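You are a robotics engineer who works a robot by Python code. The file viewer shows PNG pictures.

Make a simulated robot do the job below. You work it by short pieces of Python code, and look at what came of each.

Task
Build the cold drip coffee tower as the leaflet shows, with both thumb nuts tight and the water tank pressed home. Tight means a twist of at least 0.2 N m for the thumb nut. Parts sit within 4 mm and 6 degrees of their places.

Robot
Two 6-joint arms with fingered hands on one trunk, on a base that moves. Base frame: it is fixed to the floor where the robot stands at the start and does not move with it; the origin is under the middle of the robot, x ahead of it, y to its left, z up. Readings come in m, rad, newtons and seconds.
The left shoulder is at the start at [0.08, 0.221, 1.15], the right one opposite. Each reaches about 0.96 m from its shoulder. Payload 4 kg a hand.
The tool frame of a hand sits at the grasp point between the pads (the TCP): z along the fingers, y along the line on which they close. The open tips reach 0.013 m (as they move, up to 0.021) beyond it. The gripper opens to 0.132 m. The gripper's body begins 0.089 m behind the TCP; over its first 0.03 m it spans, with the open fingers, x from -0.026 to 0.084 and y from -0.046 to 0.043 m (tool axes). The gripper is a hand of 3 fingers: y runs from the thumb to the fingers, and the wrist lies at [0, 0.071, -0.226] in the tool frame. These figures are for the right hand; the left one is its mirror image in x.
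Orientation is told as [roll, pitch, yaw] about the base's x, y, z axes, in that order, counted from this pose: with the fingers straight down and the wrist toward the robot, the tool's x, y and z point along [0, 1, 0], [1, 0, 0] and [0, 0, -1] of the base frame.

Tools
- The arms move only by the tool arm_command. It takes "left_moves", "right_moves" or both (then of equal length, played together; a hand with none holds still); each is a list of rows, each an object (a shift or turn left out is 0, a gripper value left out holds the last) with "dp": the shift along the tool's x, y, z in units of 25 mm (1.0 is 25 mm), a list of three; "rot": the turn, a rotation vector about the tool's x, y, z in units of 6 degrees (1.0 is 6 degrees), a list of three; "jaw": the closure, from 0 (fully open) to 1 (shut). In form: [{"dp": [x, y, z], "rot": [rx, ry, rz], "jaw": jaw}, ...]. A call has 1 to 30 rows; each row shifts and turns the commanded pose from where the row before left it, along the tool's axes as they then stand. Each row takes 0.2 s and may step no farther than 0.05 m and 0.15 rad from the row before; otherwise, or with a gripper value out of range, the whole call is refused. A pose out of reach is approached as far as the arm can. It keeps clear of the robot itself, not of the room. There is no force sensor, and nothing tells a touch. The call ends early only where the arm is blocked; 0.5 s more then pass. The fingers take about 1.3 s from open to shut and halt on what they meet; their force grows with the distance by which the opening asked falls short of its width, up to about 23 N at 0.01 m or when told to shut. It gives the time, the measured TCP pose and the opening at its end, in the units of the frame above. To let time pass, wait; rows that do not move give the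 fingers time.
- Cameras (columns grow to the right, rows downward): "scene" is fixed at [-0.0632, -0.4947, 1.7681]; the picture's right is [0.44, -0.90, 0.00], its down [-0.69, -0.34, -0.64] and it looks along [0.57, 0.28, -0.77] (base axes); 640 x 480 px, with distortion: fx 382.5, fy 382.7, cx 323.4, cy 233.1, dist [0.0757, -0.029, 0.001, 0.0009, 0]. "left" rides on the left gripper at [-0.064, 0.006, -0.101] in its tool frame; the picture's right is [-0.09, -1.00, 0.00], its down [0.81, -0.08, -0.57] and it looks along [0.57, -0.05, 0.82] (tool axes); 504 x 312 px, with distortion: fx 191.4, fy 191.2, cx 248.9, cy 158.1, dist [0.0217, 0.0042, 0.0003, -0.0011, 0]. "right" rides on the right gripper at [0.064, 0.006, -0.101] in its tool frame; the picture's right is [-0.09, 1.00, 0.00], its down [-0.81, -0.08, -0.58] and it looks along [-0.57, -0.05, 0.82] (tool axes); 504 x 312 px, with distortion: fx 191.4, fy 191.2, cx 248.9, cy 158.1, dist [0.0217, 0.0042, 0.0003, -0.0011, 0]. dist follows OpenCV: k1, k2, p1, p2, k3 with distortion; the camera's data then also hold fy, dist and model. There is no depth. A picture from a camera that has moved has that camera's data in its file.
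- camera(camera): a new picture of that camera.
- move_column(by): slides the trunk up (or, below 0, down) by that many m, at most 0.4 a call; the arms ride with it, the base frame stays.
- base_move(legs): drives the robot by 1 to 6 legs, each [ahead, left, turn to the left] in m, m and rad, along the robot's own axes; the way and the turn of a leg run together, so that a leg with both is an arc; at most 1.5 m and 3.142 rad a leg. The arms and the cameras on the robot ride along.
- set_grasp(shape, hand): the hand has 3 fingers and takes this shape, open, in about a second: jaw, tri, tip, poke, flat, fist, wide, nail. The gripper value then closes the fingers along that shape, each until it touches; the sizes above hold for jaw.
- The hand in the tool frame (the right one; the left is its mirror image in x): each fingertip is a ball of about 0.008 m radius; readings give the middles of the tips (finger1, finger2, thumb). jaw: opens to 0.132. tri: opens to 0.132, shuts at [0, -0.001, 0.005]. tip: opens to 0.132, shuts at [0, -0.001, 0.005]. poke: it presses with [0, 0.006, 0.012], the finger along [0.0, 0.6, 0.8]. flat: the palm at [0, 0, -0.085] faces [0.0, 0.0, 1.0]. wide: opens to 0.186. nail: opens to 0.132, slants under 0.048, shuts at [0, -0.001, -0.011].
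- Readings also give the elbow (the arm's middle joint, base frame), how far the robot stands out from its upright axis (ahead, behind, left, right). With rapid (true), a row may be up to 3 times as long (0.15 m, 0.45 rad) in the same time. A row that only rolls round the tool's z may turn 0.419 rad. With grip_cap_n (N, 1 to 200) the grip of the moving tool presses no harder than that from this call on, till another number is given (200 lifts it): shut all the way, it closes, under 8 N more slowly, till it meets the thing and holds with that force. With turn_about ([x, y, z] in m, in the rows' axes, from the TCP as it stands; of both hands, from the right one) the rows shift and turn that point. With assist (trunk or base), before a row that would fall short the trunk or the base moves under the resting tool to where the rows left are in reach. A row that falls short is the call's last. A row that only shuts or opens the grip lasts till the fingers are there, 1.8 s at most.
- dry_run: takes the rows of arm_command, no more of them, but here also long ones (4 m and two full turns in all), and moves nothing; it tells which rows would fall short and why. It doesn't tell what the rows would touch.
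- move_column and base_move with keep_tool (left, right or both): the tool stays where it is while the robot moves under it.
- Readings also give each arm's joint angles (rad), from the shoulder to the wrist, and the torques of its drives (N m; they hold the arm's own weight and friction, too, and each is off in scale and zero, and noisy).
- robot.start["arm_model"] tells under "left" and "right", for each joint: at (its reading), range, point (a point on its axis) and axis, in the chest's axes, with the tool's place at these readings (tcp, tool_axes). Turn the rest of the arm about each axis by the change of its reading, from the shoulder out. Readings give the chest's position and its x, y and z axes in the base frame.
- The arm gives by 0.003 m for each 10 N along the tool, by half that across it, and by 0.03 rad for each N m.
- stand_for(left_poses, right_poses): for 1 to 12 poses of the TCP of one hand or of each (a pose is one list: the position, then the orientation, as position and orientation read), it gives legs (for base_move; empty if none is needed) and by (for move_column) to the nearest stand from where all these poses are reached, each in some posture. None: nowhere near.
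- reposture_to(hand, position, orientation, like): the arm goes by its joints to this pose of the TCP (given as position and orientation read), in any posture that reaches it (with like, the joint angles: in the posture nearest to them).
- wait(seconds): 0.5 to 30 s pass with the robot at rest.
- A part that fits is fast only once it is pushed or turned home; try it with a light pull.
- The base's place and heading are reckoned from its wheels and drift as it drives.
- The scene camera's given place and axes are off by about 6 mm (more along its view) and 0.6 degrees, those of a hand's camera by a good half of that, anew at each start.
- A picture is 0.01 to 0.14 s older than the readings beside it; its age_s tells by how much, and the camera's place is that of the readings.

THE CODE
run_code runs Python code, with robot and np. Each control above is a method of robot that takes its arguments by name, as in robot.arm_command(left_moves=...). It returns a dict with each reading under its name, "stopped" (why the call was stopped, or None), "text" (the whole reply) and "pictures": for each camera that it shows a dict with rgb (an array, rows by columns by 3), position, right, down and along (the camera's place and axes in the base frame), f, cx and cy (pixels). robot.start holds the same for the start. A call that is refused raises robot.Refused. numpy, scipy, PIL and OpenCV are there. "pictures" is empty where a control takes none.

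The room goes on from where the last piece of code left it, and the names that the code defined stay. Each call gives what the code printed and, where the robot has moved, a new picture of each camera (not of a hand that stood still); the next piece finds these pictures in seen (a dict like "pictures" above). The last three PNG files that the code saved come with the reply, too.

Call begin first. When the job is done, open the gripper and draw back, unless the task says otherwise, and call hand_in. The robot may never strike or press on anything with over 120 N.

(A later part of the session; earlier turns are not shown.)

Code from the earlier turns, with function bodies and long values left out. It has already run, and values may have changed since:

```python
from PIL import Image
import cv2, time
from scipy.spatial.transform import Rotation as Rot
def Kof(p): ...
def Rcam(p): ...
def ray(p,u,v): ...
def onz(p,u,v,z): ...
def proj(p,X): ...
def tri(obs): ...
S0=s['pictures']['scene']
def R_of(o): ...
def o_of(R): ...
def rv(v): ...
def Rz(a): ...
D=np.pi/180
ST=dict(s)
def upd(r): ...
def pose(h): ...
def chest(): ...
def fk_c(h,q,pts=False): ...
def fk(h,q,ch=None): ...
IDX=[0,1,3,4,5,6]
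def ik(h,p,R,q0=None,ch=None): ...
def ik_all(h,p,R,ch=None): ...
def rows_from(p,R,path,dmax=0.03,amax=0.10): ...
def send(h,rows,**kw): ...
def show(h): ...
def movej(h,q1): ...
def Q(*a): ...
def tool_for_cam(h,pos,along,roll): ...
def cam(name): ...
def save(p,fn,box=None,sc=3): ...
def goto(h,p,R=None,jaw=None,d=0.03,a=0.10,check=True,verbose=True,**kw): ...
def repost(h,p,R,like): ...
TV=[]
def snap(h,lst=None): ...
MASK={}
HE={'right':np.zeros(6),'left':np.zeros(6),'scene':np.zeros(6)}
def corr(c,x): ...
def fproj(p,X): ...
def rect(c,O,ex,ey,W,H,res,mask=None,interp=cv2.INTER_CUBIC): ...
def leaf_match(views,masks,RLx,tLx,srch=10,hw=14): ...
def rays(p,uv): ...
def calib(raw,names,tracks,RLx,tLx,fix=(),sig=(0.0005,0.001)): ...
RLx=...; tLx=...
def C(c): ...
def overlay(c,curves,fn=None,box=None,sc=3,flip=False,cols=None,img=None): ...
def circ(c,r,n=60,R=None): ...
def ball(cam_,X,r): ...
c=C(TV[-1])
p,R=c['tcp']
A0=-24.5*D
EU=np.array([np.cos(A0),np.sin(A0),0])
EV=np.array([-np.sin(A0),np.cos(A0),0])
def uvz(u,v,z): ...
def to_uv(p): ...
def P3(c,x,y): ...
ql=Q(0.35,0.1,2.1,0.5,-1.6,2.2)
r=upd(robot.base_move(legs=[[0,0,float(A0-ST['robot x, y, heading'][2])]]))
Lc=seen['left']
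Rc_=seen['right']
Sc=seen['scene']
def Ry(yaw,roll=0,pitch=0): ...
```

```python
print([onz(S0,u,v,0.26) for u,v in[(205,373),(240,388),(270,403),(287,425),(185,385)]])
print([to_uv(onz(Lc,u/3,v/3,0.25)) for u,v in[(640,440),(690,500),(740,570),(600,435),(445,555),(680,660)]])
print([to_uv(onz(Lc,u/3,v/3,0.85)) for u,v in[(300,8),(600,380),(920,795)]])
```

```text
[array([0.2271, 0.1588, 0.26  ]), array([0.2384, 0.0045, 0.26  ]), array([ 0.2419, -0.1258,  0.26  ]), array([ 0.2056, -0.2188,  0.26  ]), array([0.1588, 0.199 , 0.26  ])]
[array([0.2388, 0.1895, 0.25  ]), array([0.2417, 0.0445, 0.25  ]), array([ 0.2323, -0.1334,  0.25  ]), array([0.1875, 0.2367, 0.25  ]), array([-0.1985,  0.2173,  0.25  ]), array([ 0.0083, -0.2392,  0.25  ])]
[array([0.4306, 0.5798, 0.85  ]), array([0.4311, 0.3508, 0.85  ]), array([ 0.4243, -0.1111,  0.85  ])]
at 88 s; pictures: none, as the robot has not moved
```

```python
r=upd(robot.base_move(legs=[[0.08,0.10,0]])); print(r['stopped'],ST['robot x, y, heading'],to_uv(np.array(ST['chest position'])))
BV=[]
for p,o in(((0.56,0.62,1.03),(-80,0,5)),((0.56,0.74,1.02),(-65,0,0)),((0.60,0.62,1.0),(-40,0,0))):
    try:
        goto('left',uvz(*p),Ry(*o)); snap('left',BV)
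    except Exception as e: print(e)
for c,fn in zip(BV,'abc'): save(c['rgb'][::-1,::-1],fn+'.png',None,3)
```

```text
None [0.1175, 0.0575, -0.429] [0.0839 0.0988 1.5303]
left [0.7705 0.3301 1.0285] [  -0.1    4.8 -104.5] gap 0.1321 q [ 0.473  0.25   1.646 -0.74  -1.602 -2.005] t 91.8
left [0.8147 0.4449 1.0195] [ -0.1   0.3 -89.3] gap 0.1321 q [ 0.7    0.49   1.278 -0.675 -1.559 -1.894] t 93.5
left [0.8016 0.3114 1.0007] [  0.2   0.  -64.7] gap 0.1321 q [ 0.471  0.473  1.248 -0.688 -1.937 -1.353] t 95.0
at 95 s; pictures: scene, right, left, a.png, b.png, c.png
```

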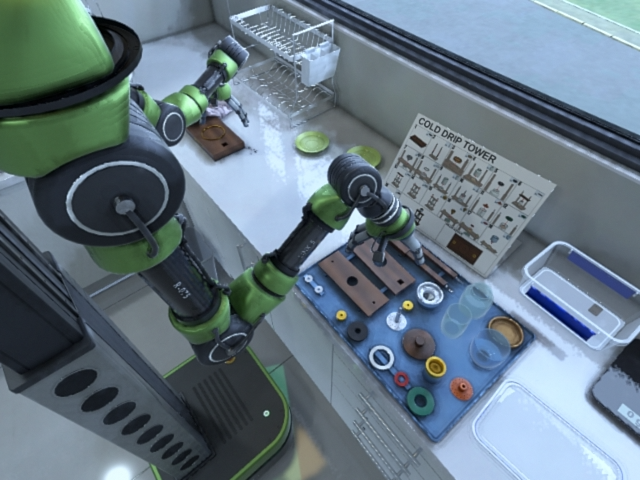

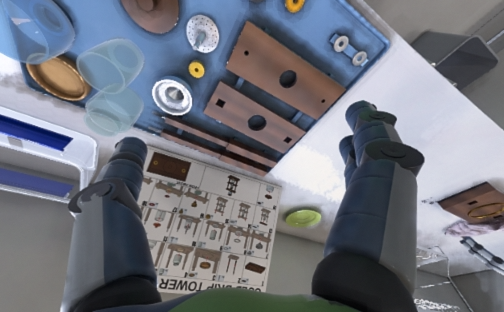

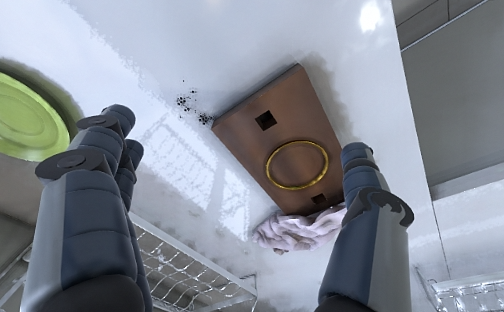

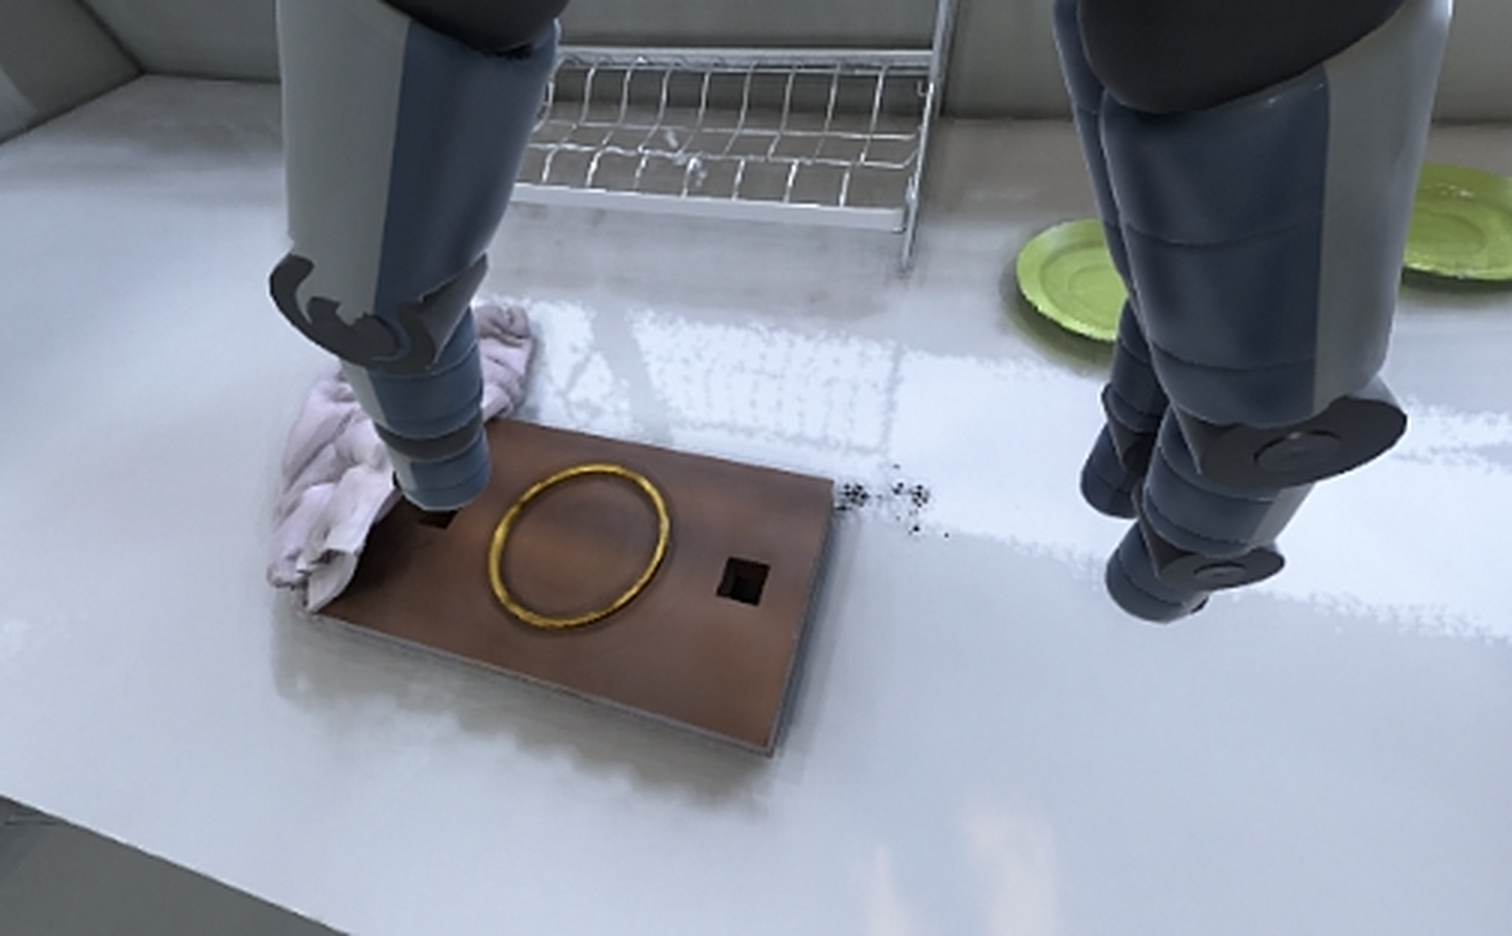

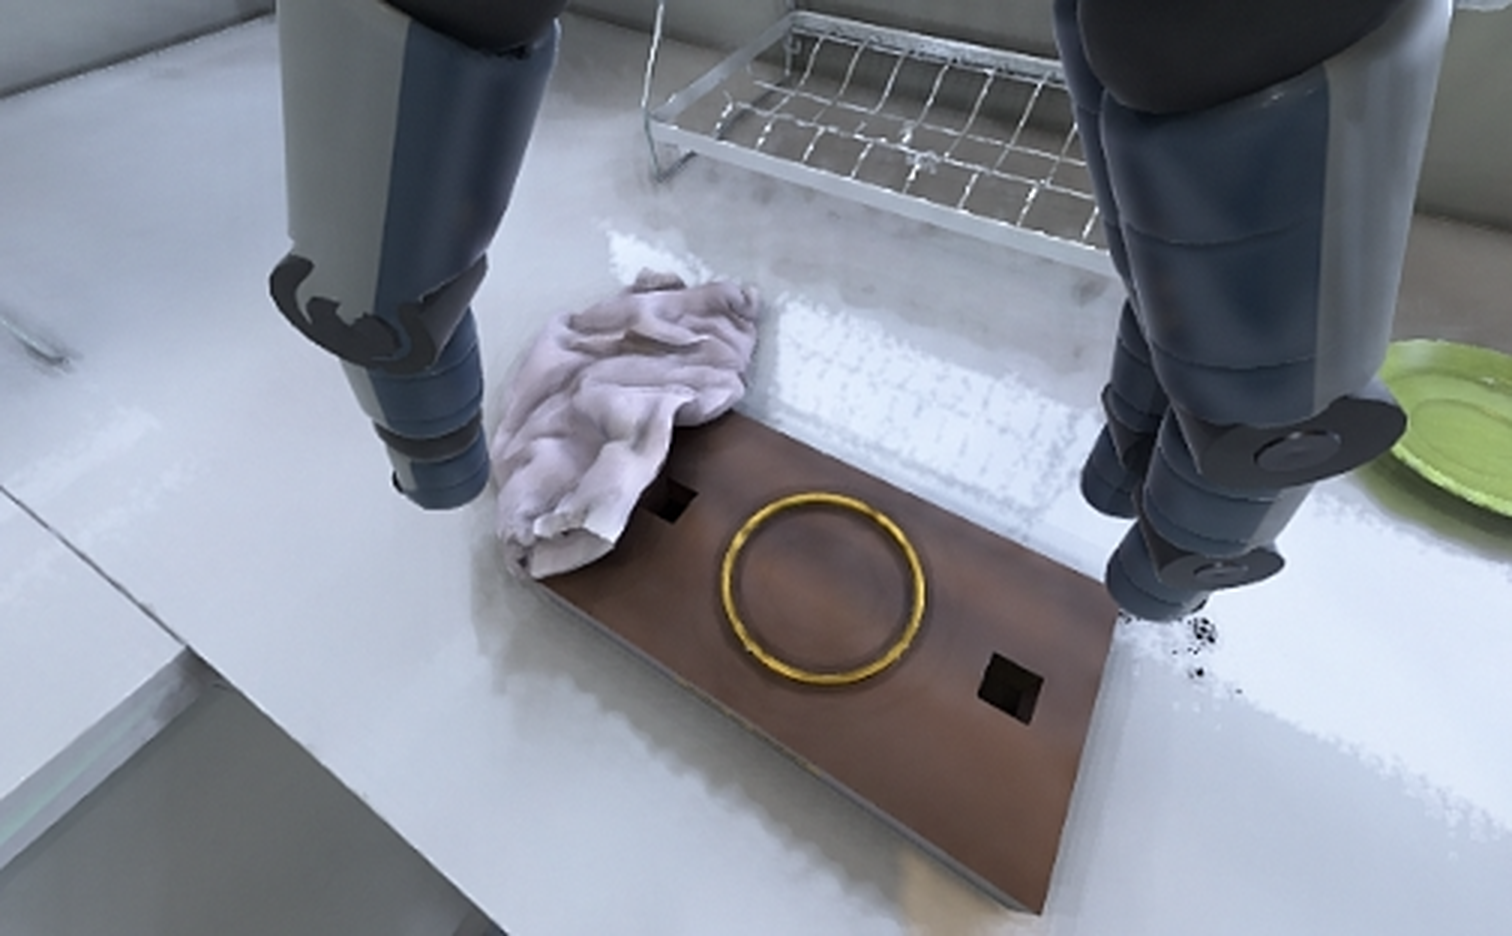

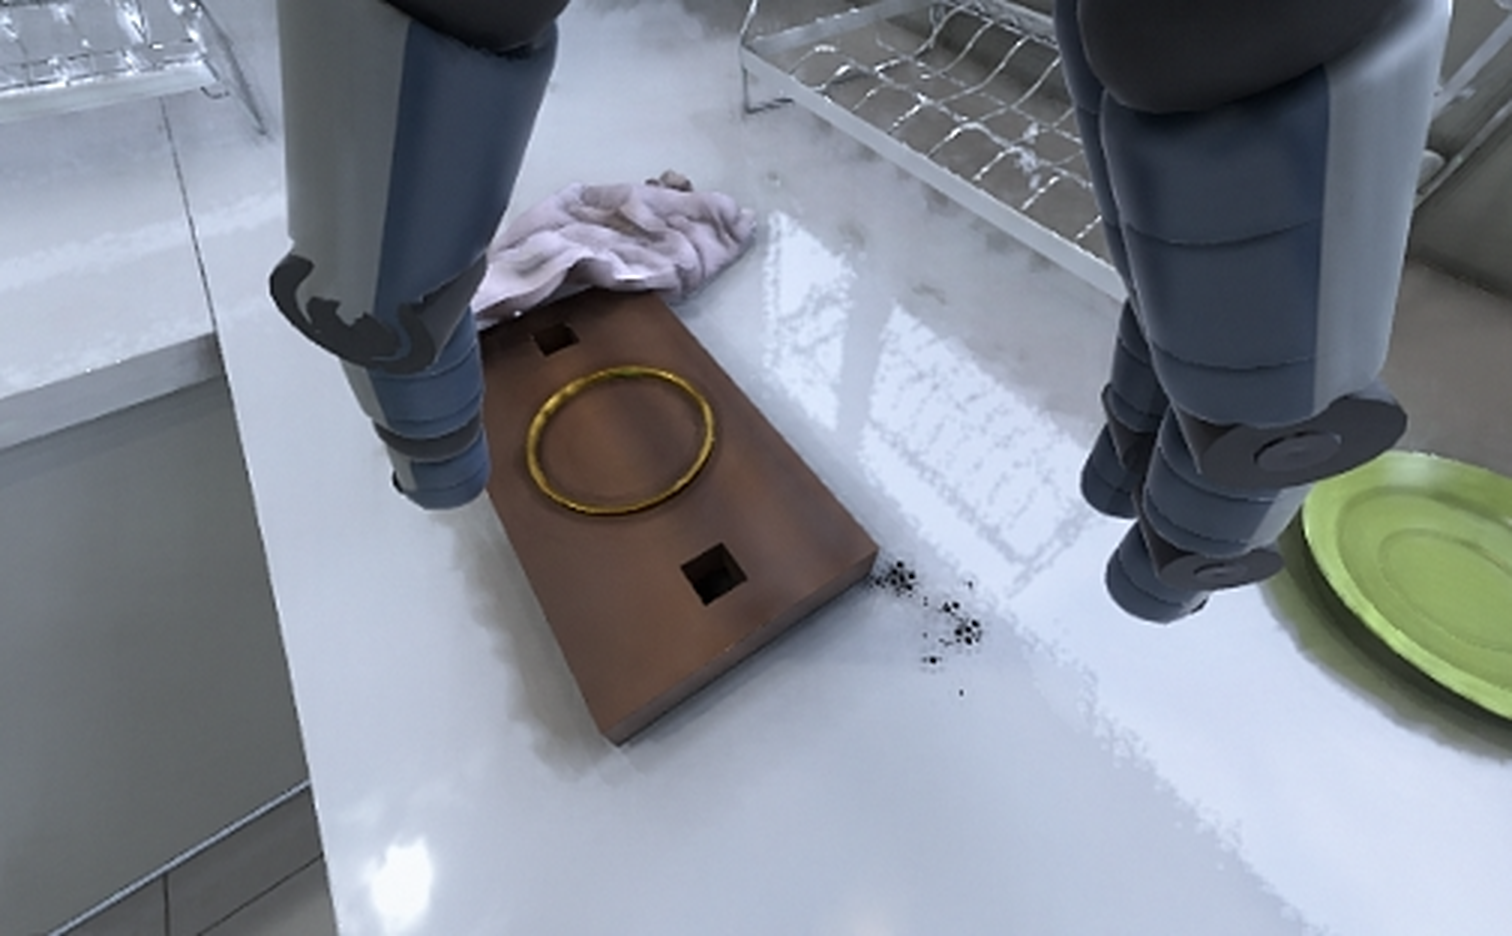

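```python
goto('right',uvz(0.58,-0.30,1.10),Ry(95,0,-5))
CV=[]; snap('right',CV)
goto('left',uvz(0.60,0.35,1.05),Ry(-90))
for p,o in(((0.68,0.10,1.02),(-100,10,-10)),((0.70,0.02,1.00),(-85,10,-25)),((0.72,0.08,1.06),(-140,30,-10)),((0.66,0.02,1.08),(-120,10,-25)),((0.74,0.12,1.02),(-155,15,0)),((0.72,0.0,1.05),(-60,15,-35))):
    try:
        goto('left',uvz(*p),Ry(*o)); snap('left',CV)
    except Exception as e: print(e)
def sheet(ims,fn,cols=2,sc=1.5):
    ims=[np.array(Image.fromarray(i['rgb'] if isinstance(i,dict) else i).resize((int((i['rgb'] if isinstance(i,dict) else i).shape[1]*sc),int((i['rgb'] if isinstance(i,dict) else i).shape[0]*sc)),Image.BICUBIC)) for i in ims]
    H=max(i.shape[0] for i in ims);W=max(i.shape[1] for i in ims); rows=(len(ims)+cols-1)//cols
    o=np.zeros((H*rows,W*cols,3),np.uint8)
    for k,i in enumerate(ims): o[k//cols*H:k//cols*H+i.shape[0],k%cols*W:k%cols*W+i.shape[1]]=i
    Image.fromarray(o).save(fn)
sheet(CV,'a.png',3,1)
```

```text
right [ 0.4035 -0.5139  1.0995] [-0.3 -5.2 70.5] gap 0.1318 q [ 0.305  0.236  1.923 -0.574 -1.845 -2.211] t 96.6
left [0.6915 0.0723 1.0505] [   0.1    0.  -114.4] gap 0.1321 q [-0.089  0.194  1.81  -0.761 -1.953 -1.792] t 99.9
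left [ 0.6568 -0.1905  1.0212] [   9.9   -9.8 -124.3] gap 0.1321 q [-0.48   0.422  1.403 -0.567 -1.815 -1.33 ] t 102.2
left [ 0.6465 -0.2736  1.    ] [  10.   -25.  -109.7] gap 0.1321 q [-0.504  0.531  1.173 -0.3   -1.731 -0.93 ] t 103.7
left [ 0.6928 -0.2256  1.0606] [  30.3  -10.3 -164.4] gap 0.1321 q [-0.361  0.321  1.593 -0.278 -1.269 -1.85 ] t 106.2
left [ 0.6065 -0.2538  1.0779] [   9.9  -25.  -144.6] gap 0.1321 q [-0.492  0.478  1.489 -0.271 -1.81  -1.593] t 107.7
left [ 0.7235 -0.1979  1.0201] [  15.2    0.1 -179.4] gap 0.1321 q [-0.349  0.382  1.428 -0.353 -1.152 -2.224] t 109.9
left [ 0.6553 -0.2983  1.0505] [ 15.1 -34.8 -84.6] gap 0.1321 q [-0.555  0.499  1.333 -0.237 -1.822 -0.391] t 113.9
at 114 s; pictures: scene, right, left, a.png
```

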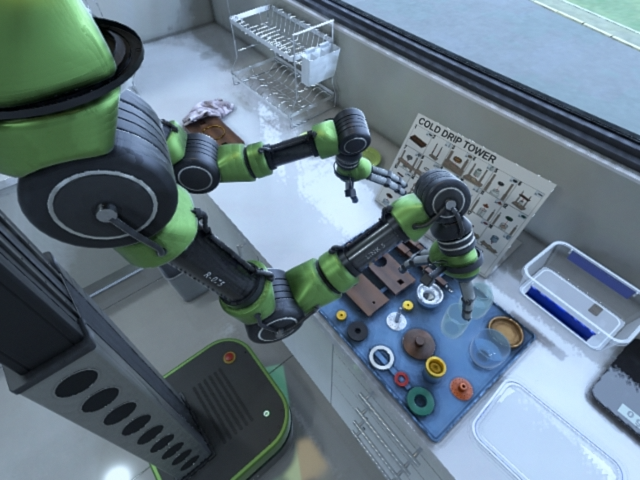

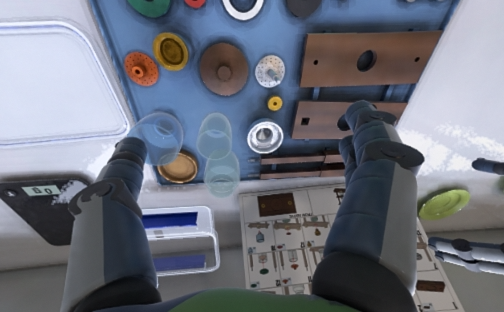

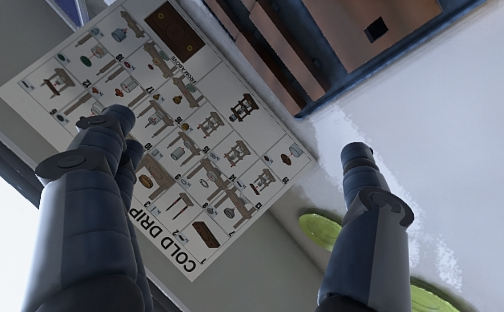

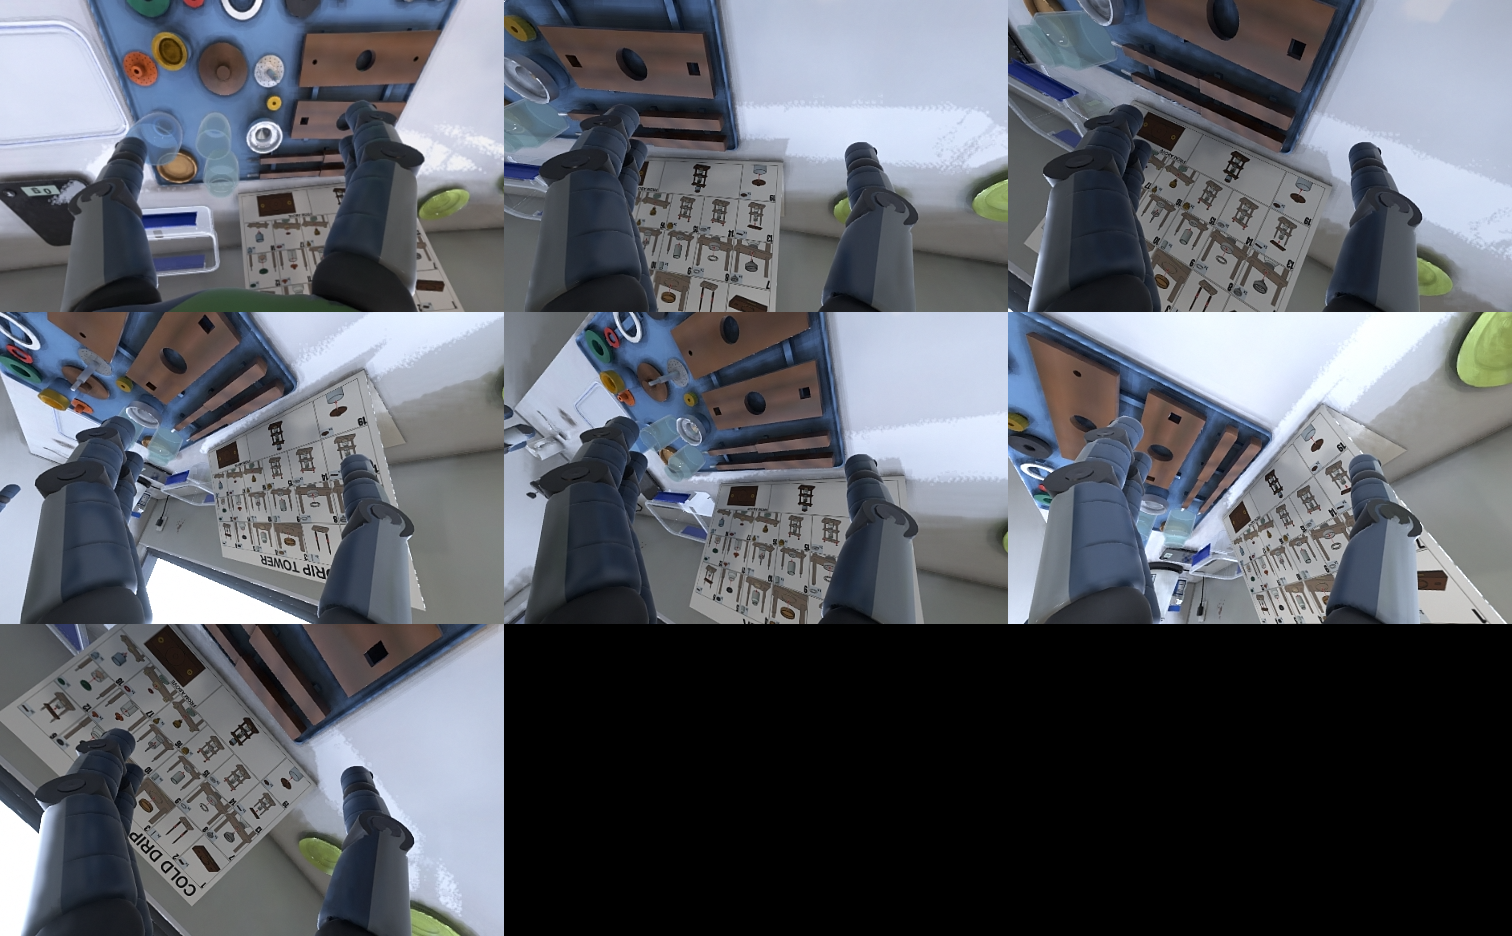

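```python
def Rdir(z,xhint):
    z=np.array(z,float);z/=np.linalg.norm(z); x=np.array(xhint,float); x=x-z*(x@z); x/=np.linalg.norm(x); return np.array([x,np.cross(z,x),z]).T
for roll in(120,80,40):
    p,R=tool_for_cam('left',tLx+RLx@[0.08,0.19,0.21],-RLx[:,2]+0.1*RLx[:,0],roll*D)
    print(to_uv(p),to_uv(p+R@[0,0.071,-0.226]))
    try: goto('left',p,R); snap('left',CV)
    except Exception as e: print(e)
sheet(CV[7:] or CV,'a.png',3,1)
```

```text
[0.8712 0.0173 1.068 ] [0.7737 0.0965 1.2688]
left [ 0.7996 -0.3458  1.0684] [ 12.3 -48.  -85.6] gap 0.1321 q [-0.353  0.84   0.733 -0.042 -1.368 -0.559] t 115.9
[0.8726 0.017  1.0705] [0.742  0.1608 1.206 ]
left [ 0.8008 -0.3459  1.0708] [-45.4 -62.4 -16.2] gap 0.1321 q [-0.267  0.651  0.894  0.487 -1.154 -0.339] t 117.7
[0.8739 0.0186 1.0726] [0.6948 0.165  1.1232]
left [ 0.8022 -0.3453  1.0727] [-88.2 -39.   38.4] gap 0.1321 q [-0.283  0.536  0.841  1.14  -0.75  -0.356] t 120.2
at 120 s; pictures: scene, left, a.png
```

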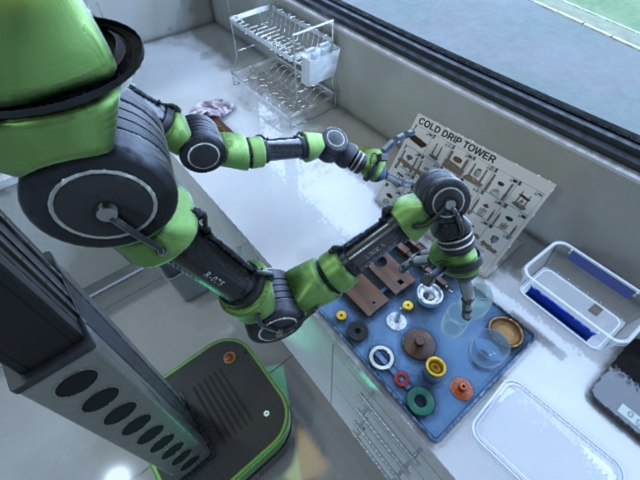

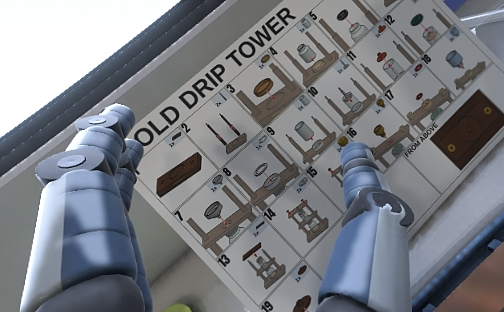

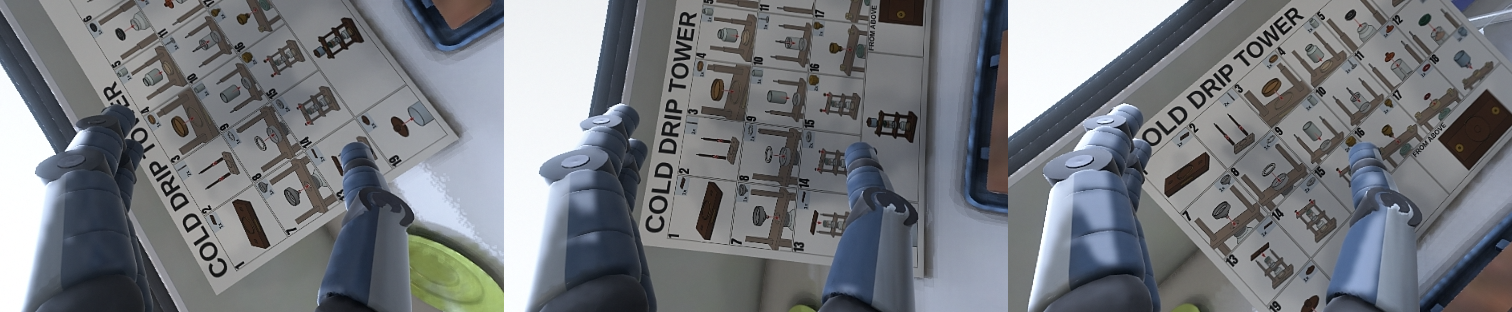

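```python
p,R=tool_for_cam('left',tLx+RLx@[0.05,0.19,0.25],-RLx[:,2]+0.1*RLx[:,0],120*D); goto('left',p,R)
goto('left',uvz(0.60,0.45,1.08),Ry(-95,10,0))
for p,o in(((0.70,-0.18,1.05),(95,0,-20)),((0.72,-0.05,1.04),(135,-20,-10)),((0.70,-0.25,1.05),(70,-10,-35))):
    try: goto('right',uvz(*p),Ry(*o)); snap('right',CV)
    except Exception as e: print(e)
m=np.ones((312,504),np.uint8)
cv2.fillPoly(m,[np.array([[15,312],[30,160],[70,120],[100,98],[140,102],[148,150],[140,220],[160,312]]),np.array([[312,312],[335,215],[337,138],[378,138],[392,185],[420,205],[416,312]])],0)
MASK['left']=m
names=[c['hand'] for c in CV]
RL2,tL2=RLx.copy(),tLx.copy()
for it in range(4):
    views=[C(c) for c in CV]
    tracks,Rs=leaf_match(views,[MASK[n] for n in names],RL2,tL2,srch=14 if it<2 else 6)
    he,per,RL2,tL2=calib(CV,names,tracks,RL2,tL2,fix=('right',)); HE.update(he); print(he['left']*1e3,tL2)
print(per*1e3)
c=C(CV[1]); p,R=c['tcp']
overlay(c,[ball(c,p+R@t,0.008) for t in np.array(ST['left_fingertips'])],'a.png',(70,80,400,200),4.5);
```

```text
left [ 0.7791 -0.3053  1.0873] [ 12.5 -48.  -85.7] gap 0.1321 q [-0.328  0.665  1.108 -0.038 -1.566 -0.588] t 123.4
left [0.7348 0.1607 1.08  ] [   9.7   -0.1 -119.6] gap 0.1321 q [ 0.164  0.122  1.983 -0.637 -1.71  -1.981] t 127.9
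right [ 0.5629 -0.4537  1.0499] [  0.3 -20.1  70.5] gap 0.1318 q [ 0.126  0.478  1.417 -0.351 -1.805 -1.885] t 129.6
right [ 0.6357 -0.3421  1.0388] [-19.9  -9.8 110.2] gap 0.1318 q [-0.087  0.293  1.621 -0.232 -1.347 -2.128] t 131.8
right [ 0.5311 -0.5219  1.05  ] [ -9.8 -35.   45.4] gap 0.1318 q [ 0.372  0.379  1.534 -0.091 -1.777 -1.515] t 134.8
rms px 0.0480910131945078 n 2382 [ 71 153 157 238 217 194 269 212 207 246 132  97 189]
sd [ 0.2428  0.2374  0.3226  0.5493  0.5271  0.6331  6.      6.      6.     10.     10.     10.    ]
[ 3.5217  0.5362 -0.6     1.4017  5.2631 -0.9167] [ 0.8208 -0.2534  0.8581]
rms px 0.04645122553142693 n 2567 [ 81 145 149 307 250 253 271 209 208 261 136  99 198]
sd [ 0.2389  0.2347  0.3195  0.5316  0.5055  0.6291  6.      6.      6.     10.     10.     10.    ]
[ 3.4635  0.5343 -0.5584  1.3297  5.5226 -0.9474] [ 0.8208 -0.2535  0.8581]
rms px 0.04656214238838927 n 2565 [ 81 144 149 306 250 253 271 209 208 261 136  99 198]
sd [ 0.2389  0.2347  0.3196  0.5317  0.5057  0.6292  6.      6.      6.     10.     10.     10.    ]
[ 3.4648  0.5351 -0.557   1.3305  5.5187 -0.9553] [ 0.8208 -0.2535  0.8581]
rms px 0.0466592359589842 n 2569 [ 81 144 149 306 250 253 272 210 209 262 136  99 198]
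sd [ 0.2389  0.2347  0.3196  0.5316  0.5057  0.6292  6.      6.      6.     10.     10.     10.    ]
[ 3.465   0.5341 -0.5573  1.3269  5.518  -0.9582] [ 0.8208 -0.2534  0.8581]
[[ 0.1034  0.0472  0.1724  0.0841  0.3365  0.4592]
 [ 0.7775  0.6607  0.1858 -0.5494  0.9465 -0.2064]
 [-0.2121  0.1151 -0.8066 -0.5733 -0.5742 -0.2608]
 [-0.2435 -0.2737  0.5628  0.1122  1.0237 -1.1733]
 [-0.2582 -0.1893  0.029  -0.0194  0.6362  0.0962]
 [-0.2557 -0.2612  0.7846 -0.6541 -0.7681 -0.4451]
 [ 0.5433  0.0655 -1.8991  0.6107 -0.8088  0.6488]
 [ 0.1342 -0.0883  0.2338  0.8431  0.4071  0.9058]
 [-0.1559  0.5222 -0.3122 -0.1304 -0.4541  0.3884]
 [-0.306  -0.5476  1.2181  0.3738 -0.3533  0.0369]
 [-0.5097 -0.3817  0.1082  0.5405 -0.6591  0.1955]
 [-0.1338  0.0883  0.0795 -0.4194 -0.2381  0.2888]
 [ 0.4534  0.1891  0.3176 -0.2374  0.4678 -0.8376]]
at 135 s; pictures: scene, right, left, a.png
```

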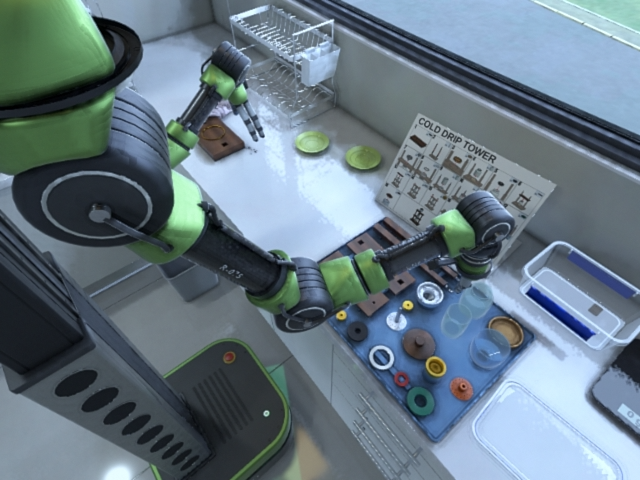

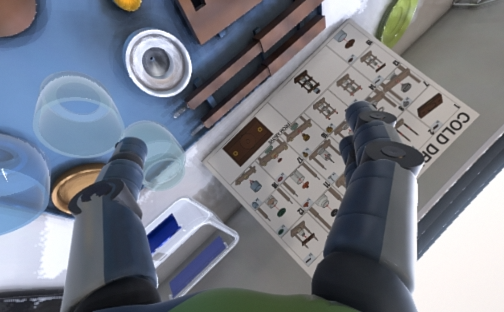

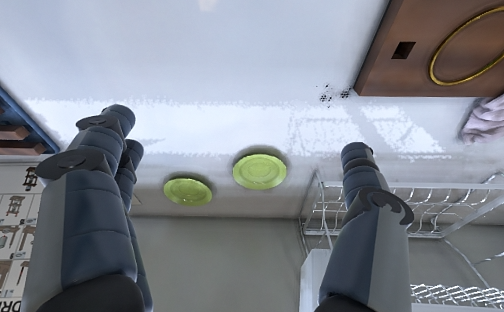

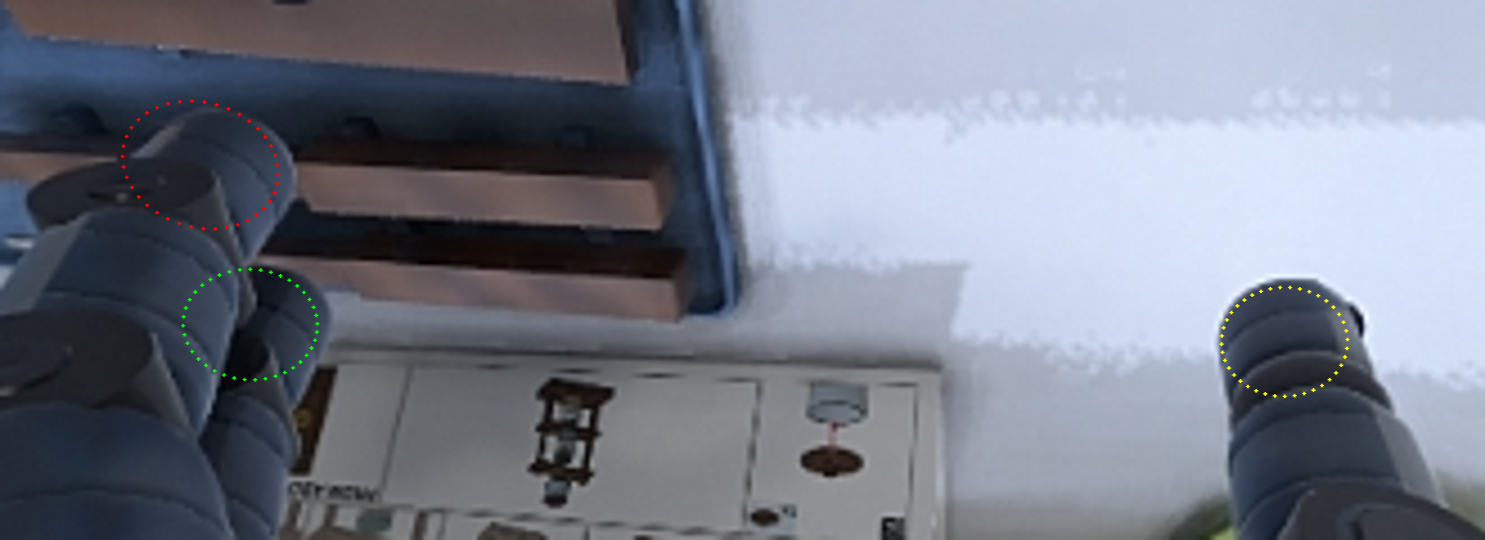

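```python
CMD={h:pose(h) for h in('left','right')}
def integ(h,rows):
    p,R=CMD[h]
    for r in rows:
        p=p+R@np.array(r.get('dp',[0,0,0]))*0.025; R=R@rv(np.array(r.get('rot',[0,0,0]))*6*D)
    CMD[h]=(p,R)
def resid(h):
    p,R=pose(h); return to_uv(p-CMD[h][0])*1e3, to_uv(Rot.from_matrix(R@CMD[h][1].T).as_rotvec())/D
def sync(h): CMD[h]=pose(h)
def send(h,rows,**kw):
    r=None
    for i in range(0,len(rows),30):
        r=upd(robot.arm_command(**{h+'_moves':rows[i:i+30]},**kw)); integ(h,rows[i:i+30])
        if r['stopped']: print('STOPPED',r['stopped']); sync(h); break
    return r
def show(h):
    p,R=pose(h); o=o_of(Rz(-A0)@R)/D; a,b=resid(h)
    print(h[0],'uvz',to_uv(p),'rpy',np.round(o,1),'gap',ST[h+'_finger_gap'],'q',np.round(np.array(ST[h+'_joint angles'])[IDX],2),'res',np.round(a,1),np.round(b,2))
def checkpath(h,path):
    p0,R0_=CMD[h]; q=np.array(ST[h+'_joint angles'])
    for p,R in path:
        w=Rot.from_matrix(R0_.T@R).as_rotvec()
        n=max(1,int(np.ceil(max(np.linalg.norm(p-p0)/0.04,np.linalg.norm(w)/0.15))))
        for i in range(1,n+1):
            q,e=ik(h,p0+(p-p0)*i/n,R0_@rv(w*i/n),q)
            if e>1e-3: raise Exception(f'IK fail at {i}/{n} to {to_uv(p)} e={e:.4f} q={q[IDX]}')
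        p0,R0_=p,R
    return q
def goto(h,p,R=None,jaw=None,d=0.03,a=0.10,check=True,verbose=True,**kw):
    p0,R0_=CMD[h]
    if R is None: R=R0_
    p=np.array(p,float)
    if check: checkpath(h,[(p,R)])
    rows=rows_from(p0,R0_,[(p,R)],d,a)
    if jaw is not None: rows[0]['jaw']=float(jaw)
    r=send(h,rows,**kw)
    if verbose: show(h)
    return r
for p,o in(((0.60,-0.20,1.08),(100,0,-5)),((0.60,-0.10,1.05),(100,0,0)),((0.60,-0.10,1.045),(100,0,0)),((0.60,-0.10,1.04),(100,0,0)),((0.60,-0.101,1.04),(100,0,0)),((0.60,-0.102,1.04),(100,0,0)),((0.55,0.1,1.04),(150,0,0)),((0.6,-0.3,1.04),(90,0,0)),((0.60,-0.10,1.05),(100,0,0))):
    goto('right',uvz(*p),Ry(*o))
def P3(c,x,y): return (C(c),503.5-(x+0.5)/3+0.0,311.5-(y+0.5)/3+0.0)
for nm,obs in dict(nf=[(BV[0],770,751),(BV[1],1042,912),(BV[2],613,737)],nb=[(BV[0],833,481),(BV[2],879,547)],h1=[(BV[0],743,581),(BV[1],1010,688),(BV[2],714,574)],h2=[(BV[1],668,497),(BV[2],554,338)],
                  dot=[(BV[0],946,535),(BV[1],1239,691),(BV[2],961,692)]).items():
    X,e=tri([P3(*o) for o in obs]); print(nm,to_uv(X),np.abs(e).max())
```

```text
r uvz [ 0.5991 -0.1976  1.0784] rpy [  0.1  -4.9 100.1] gap 0.1318 q [ 0.06  0.2   1.9  -0.62 -1.87 -2.07] res [-0.9  2.4 -1.6] [-0.08  0.04  0.14]
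r uvz [ 0.5997 -0.097   1.049 ] rpy [  0.   -0.2 100.2] gap 0.1318 q [-0.22  0.18  1.82 -0.75 -1.92 -1.83] res [-0.3  3.  -1. ] [0.23 0.04 0.25]
r uvz [ 0.6004 -0.0972  1.0442] rpy [ -0.1  -0.3 100.2] gap 0.1318 q [-0.22  0.18  1.81 -0.74 -1.91 -1.82] res [ 0.4  2.8 -0.8] [ 0.36 -0.05  0.24]
r uvz [ 0.6003 -0.0976  1.0403] rpy [  0.   -0.3 100.2] gap 0.1318 q [-0.21  0.18  1.8  -0.74 -1.9  -1.81] res [0.3 2.4 0.3] [0.34 0.06 0.25]
r uvz [ 0.6007 -0.0981  1.0397] rpy [  0.   -0.3 100.2] gap 0.1318 q [-0.21  0.18  1.8  -0.74 -1.9  -1.81] res [ 0.7  2.9 -0.3] [0.34 0.06 0.25]
r uvz [ 0.6008 -0.0983  1.0398] rpy [ -0.1  -0.3 100.2] gap 0.1318 q [-0.21  0.18  1.8  -0.74 -1.9  -1.81] res [ 0.8  3.7 -0.2] [ 0.36 -0.05  0.24]
r uvz [0.5504 0.1019 1.041 ] rpy [ -0.1  -0.1 150.1] gap 0.1318 q [-0.67  0.13  1.86 -0.64 -1.66 -2.12] res [0.4 1.9 1. ] [ 0.13 -0.01  0.15]
r uvz [ 0.6026 -0.3001  1.0402] rpy [ 0.   0.1 90.3] gap 0.1318 q [ 0.24  0.22  1.74 -0.68 -1.72 -2.  ] res [ 2.6 -0.1  0.2] [-0.06 -0.    0.28]
r uvz [ 0.6009 -0.1002  1.0501] rpy [ 0.  -0.2 99.8] gap 0.1318 q [-0.21  0.18  1.82 -0.75 -1.92 -1.83] res [ 0.9 -0.2  0.1] [ 0.17  0.03 -0.16]
nf [0.5375 0.6287 0.872 ] 0.7
nb [0.6642 0.6288 0.8812] 0.6
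h1 [0.601  0.6593 0.8781] 1.0
h2 [0.6026 0.8309 0.8775] 0.4
dot [0.6623 0.5681 0.8502] 0.7
at 150 s; pictures: scene, right
```

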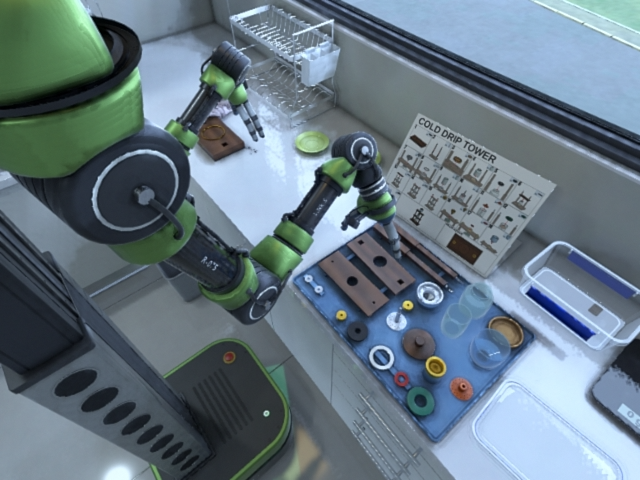

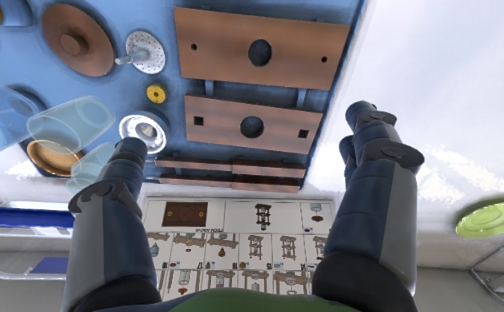

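```python
def shift_est(c0,c1):
    # apparent shift of the shelf top plane between two views, mm
    O=uvz(0.72,0.03,0.874)
    a=rect(C(c0),O,-EV,-EU,440,420,0.0005)[0]; b=rect(C(c1),O,-EV,-EU,440,420,0.0005)[0]
    a=cv2.cvtColor(a,cv2.COLOR_RGB2GRAY).astype(np.float32); b=cv2.cvtColor(b,cv2.COLOR_RGB2GRAY).astype(np.float32)
    W=np.eye(2,3,dtype=np.float32); cv2.findTransformECC(a,b,W,cv2.MOTION_TRANSLATION,(3,50,1e-5),None,3)
    return np.round([-W[1,2]*0.5,-W[0,2]*0.5],2)
c0=snap('right')
for dv in [-1,-1,-1,-1,-1,-1,0,0,1,1,1,1,1,1]:
    goto('right',CMD['right'][0]+EV*dv*0.001,verbose=False); c1=snap('right')
    print(dv,np.round(to_uv(pose('right')[0]-c0['tcp'][0])*1e3,2),np.round(resid('right')[0],1),'reading err',shift_est(c0,c1),ST['time_s'])
```

```text
-1 [0.05 0.13 0.1 ] [0.9 0.9 0.2] reading err [0.11 0.08] 150.1
-1 [ 0.42 -1.89  1.1 ] [ 1.3 -0.1  1.2] reading err [ 0.61 -1.42] 150.7
-1 [-0.64 -2.93  0.5 ] [ 0.2 -0.2  0.6] reading err [ 0.25 -0.56] 151.2
-1 [-0.65 -3.15  0.4 ] [0.2 0.6 0.5] reading err [ 0.2  -0.62] 151.4
-1 [ 0.51 -3.29  1.3 ] [1.4 1.5 1.4] reading err [ 1.44 -0.7 ] 151.9
-1 [-1.69 -3.52  1.  ] [-0.8  2.2  1.1] reading err [ 1.48 -0.73] 152.4
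0 [-1.7  -3.74  0.9 ] [-0.8  2.   1. ] reading err [ 1.4  -0.65] 152.6
0 [-1.74 -3.65  0.9 ] [-0.9  2.1  1. ] reading err [ 1.45 -0.58] 152.9
1 [-0.86 -4.13  0.6 ] [0.  0.6 0.7] reading err [ 0.31 -1.87] 153.4
1 [ 1.63 -1.89  0.6 ] [2.5 1.9 0.7] reading err [ 0.46 -0.19] 154.1
1 [-0.44 -0.97  0.8 ] [0.4 1.8 0.9] reading err [ 0.76 -1.22] 154.7
1 [-0.56 -0.7   0.9 ] [0.3 1.1 1. ] reading err [ 0.81 -1.29] 154.9
1 [-0.    1.21  0.7 ] [0.9 2.  0.8] reading err [ 0.11 -0.36] 155.7
1 [0.05 1.34 0.7 ] [0.9 1.1 0.8] reading err [ 0.11 -0.3 ] 155.9
at 156 s; pictures: scene
```

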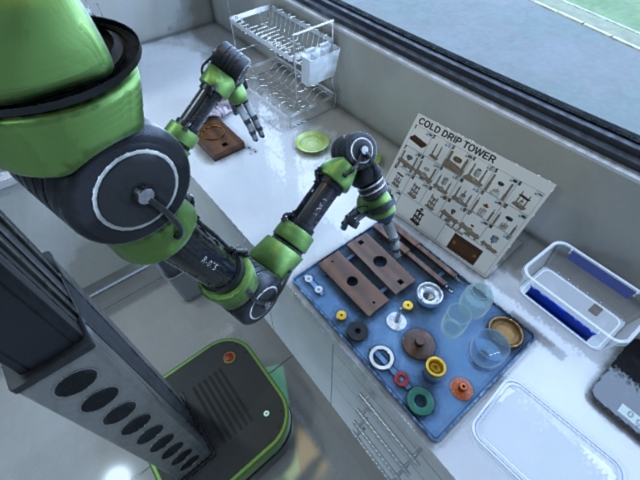

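```python
def wait(t=0.5): return upd(robot.wait(seconds=t))
wait(1); c0=snap('right'); cmd0=CMD['right'][0].copy()
for dv in [0,0,-1,-1,-1,-1,-1,-1,0,0,1,1,1,1,1,1,-5,5,-5,5]:
    goto('right',CMD['right'][0]+EV*dv*0.001,verbose=False); wait(0.8); c1=snap('right')
    rd=to_uv(pose('right')[0]-c0['tcp'][0])*1e3; er=shift_est(c0,c1)
    print(dv,'cmd',np.round(to_uv(CMD['right'][0]-cmd0)[1]*1e3,1),'read',np.round(rd,2),'true',np.round(rd[:2]-er,2),np.round(resid('right')[1],2),np.array(ST['right_joint angles'])[IDX],ST['chest position'])
```

```text
0 cmd 0.0 read [0. 0. 0.] true [0.02 0.  ] [ 0.17  0.03 -0.16] [-0.211  0.187  1.819 -0.749 -1.92  -1.831] [0.1205, 0.0562, 1.53]
0 cmd 0.0 read [0. 0. 0.] true [0.01 0.01] [ 0.17  0.03 -0.16] [-0.211  0.187  1.819 -0.749 -1.92  -1.831] [0.1205, 0.0562, 1.53]
-1 cmd -1.0 read [0. 0. 0.] true [0.   0.01] [ 0.17  0.03 -0.16] [-0.211  0.187  1.819 -0.749 -1.92  -1.831] [0.1205, 0.0562, 1.53]
-1 cmd -2.0 read [ 0.71 -1.32 -0.4 ] true [-0.13 -0.91] [ 0.17  0.03 -0.16] [-0.209  0.187  1.817 -0.749 -1.918 -1.831] [0.1205, 0.0562, 1.53]
-1 cmd -3.0 read [ 1.95 -1.86 -0.5 ] true [ 0.87 -1.52] [ 0.17  0.03 -0.16] [-0.206  0.187  1.817 -0.747 -1.916 -1.833] [0.1205, 0.0562, 1.53]
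-1 cmd -4.0 read [-0.4 -3.7 -0.8] true [-2.26 -3.96] [ 0.17  0.03 -0.16] [-0.204  0.185  1.819 -0.747 -1.915 -1.834] [0.1205, 0.0562, 1.53]
-1 cmd -5.0 read [ 0.48 -4.18 -1.4 ] true [ 0.57 -3.66] [ 0.17  0.03 -0.16] [-0.201  0.183  1.819 -0.747 -1.913 -1.836] [0.1205, 0.0562, 1.53]
-1 cmd -6.0 read [-0.44 -6.03 -0.7 ] true [-0.28 -5.15] [ 0.17  0.03 -0.16] [-0.199  0.183  1.822 -0.747 -1.911 -1.838] [0.1205, 0.0562, 1.53]
0 cmd -6.0 read [-0.44 -6.03 -0.7 ] true [-0.38 -5.19] [ 0.17  0.03 -0.16] [-0.199  0.183  1.822 -0.747 -1.911 -1.838] [0.1205, 0.0562, 1.53]
0 cmd -6.0 read [-0.44 -6.03 -0.7 ] true [-0.38 -5.19] [ 0.17  0.03 -0.16] [-0.199  0.183  1.822 -0.747 -1.911 -1.838] [0.1205, 0.0562, 1.53]
1 cmd -5.0 read [-0.75 -5.84 -0.3 ] true [-0.53 -5.04] [ 0.17  0.03 -0.16] [-0.199  0.183  1.822 -0.747 -1.913 -1.84 ] [0.1205, 0.0562, 1.53]
1 cmd -4.0 read [-0.25 -4.51 -0.9 ] true [-1.01 -3.78] [ 0.17  0.03 -0.16] [-0.202  0.185  1.819 -0.747 -1.915 -1.836] [0.1205, 0.0562, 1.53]
1 cmd -3.0 read [ 0.03 -2.95  0.6 ] true [-0.31 -3.15] [ 0.17  0.03 -0.16] [-0.204  0.185  1.822 -0.749 -1.916 -1.836] [0.1205, 0.0562, 1.53]
1 cmd -2.0 read [-1.18 -2.96 -0.8 ] true [-1.99 -1.57] [ 0.17  0.03 -0.16] [-0.206  0.185  1.819 -0.747 -1.916 -1.833] [0.1205, 0.0562, 1.53]
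1 cmd -1.0 read [-0.59 -0.16 -0.5 ] true [-1.25  0.7 ] [ 0.17  0.03 -0.16] [-0.209  0.185  1.819 -0.749 -1.918 -1.829] [0.1205, 0.0562, 1.53]
1 cmd 0.0 read [-0.48  0.33  0.7 ] true [-1.62  1.88] [ 0.17  0.03 -0.16] [-0.211  0.185  1.819 -0.749 -1.922 -1.829] [0.1205, 0.0562, 1.53]
-5 cmd -5.0 read [-0.16 -5.68 -0.7 ] true [-0.6 -4.4] [ 0.11  0.02 -0.27] [-0.201  0.183  1.822 -0.747 -1.915 -1.838] [0.1205, 0.0562, 1.53]
5 cmd 0.0 read [-0.73 -1.76 -0.9 ] true [-0.87 -2.63] [ 0.11  0.02 -0.27] [-0.211  0.185  1.819 -0.749 -1.92  -1.829] [0.1205, 0.0562, 1.53]
-5 cmd -5.0 read [-0.42 -5.36  0.  ] true [-0.43 -4.49] [ 0.17  0.03 -0.21] [-0.199  0.183  1.822 -0.747 -1.913 -1.838] [0.1205, 0.0562, 1.53]
5 cmd 0.0 read [ 0.16 -0.59  0.6 ] true [ 0.12 -0.18] [ 0.17  0.03 -0.21] [-0.211  0.185  1.82  -0.749 -1.922 -1.831] [0.1205, 0.0562, 1.53]
at 183 s; pictures: scene
```

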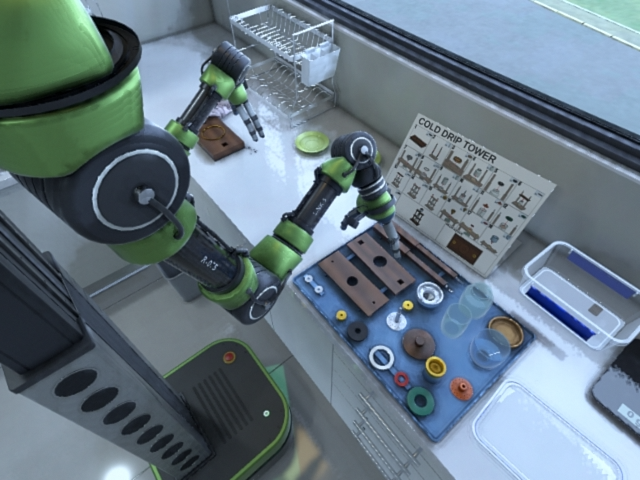

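```python
wait(1); c0=snap('right'); cmd0=CMD['right'][0].copy(); TS=[]
for dv in [-1,-1,-1,-1,-1,1,1,1,1,1,-5,5]:
    goto('right',CMD['right'][0]+EV*dv*0.001,verbose=False); wait(0.8); c1=snap('right'); TS.append(c1)
    c2=dict(c0); c2['rgb']=c1['rgb']
    print(dv,'cmd',np.round(to_uv(CMD['right'][0]-cmd0)[1]*1e3,1),'read',np.round(to_uv(pose('right')[0]-c0['tcp'][0])*1e3,2),'campos',np.round(to_uv(c1['position']-c0['position'])*1e3,2),'camrot',np.round(to_uv(Rot.from_matrix(Rcam(c1)@Rcam(c0).T).as_rotvec())*1e3,1),'true',-shift_est(c0,c2))
```

```text
-1 cmd -1.0 read [-0.25 -0.66 -1.2 ] campos [ 1.47 -1.53  0.5 ] camrot [ 0.4 -0.1  0.4] true [ 0.23 -0.54]
-1 cmd -2.0 read [-0.88 -0.73 -0.8 ] campos [ 0.72 -2.31  0.  ] camrot [ 0.7 -0.2 -0.1] true [ 0.19 -1.58]
-1 cmd -3.0 read [-0.88 -0.73 -0.8 ] campos [ 0.81 -2.27  0.  ] camrot [ 0.6 -0.3 -0.1] true [ 0.24 -1.59]
-1 cmd -4.0 read [-0.1  -4.11 -1.4 ] campos [-0.47 -4.28  1.4 ] camrot [-0.4  1.   1.3] true [ 0.13 -3.54]
-1 cmd -5.0 read [-0.01 -4.07 -1.4 ] campos [-0.47 -4.28  1.5 ] camrot [-0.4  0.8  1.3] true [ 0.15 -3.53]
1 cmd -4.0 read [ 0.11 -1.93 -1.4 ] campos [-0.61 -3.24  0.6 ] camrot [-0.2 -0.4 -1.6] true [-0.23 -3.46]
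1 cmd -3.0 read [-1.83 -1.05  0.1 ] campos [-0.31 -2.45 -0.5 ] camrot [-1.4  1.1 -2. ] true [ 0.11 -2.44]
1 cmd -2.0 read [-0.14 -1.38 -1.4 ] campos [ 0.02 -1.97  0.9 ] camrot [-1.8  1.7 -0.3] true [-0.04 -1.53]
1 cmd -1.0 read [-1.1   0.49  0.1 ] campos [ 0.33 -0.73 -0.4 ] camrot [-2.1 -0.1 -0.1] true [-0.14 -0.69]
1 cmd 0.0 read [-0.44  1.45 -1.  ] campos [0.32 0.26 1.2 ] camrot [-0.7  0.4  0. ] true [0.18 0.32]
-5 cmd -5.0 read [-0.82 -4.   -1.5 ] campos [-0.14 -5.01  1.3 ] camrot [-1.5  0.8  0.5] true [-0.2  -4.87]
5 cmd 0.0 read [-1.27  0.85 -1.6 ] campos [-0.37  0.82  2.3 ] camrot [-1.2 -1.6 -0.4] true [-0.2   0.31]
at 200 s; pictures: scene
```

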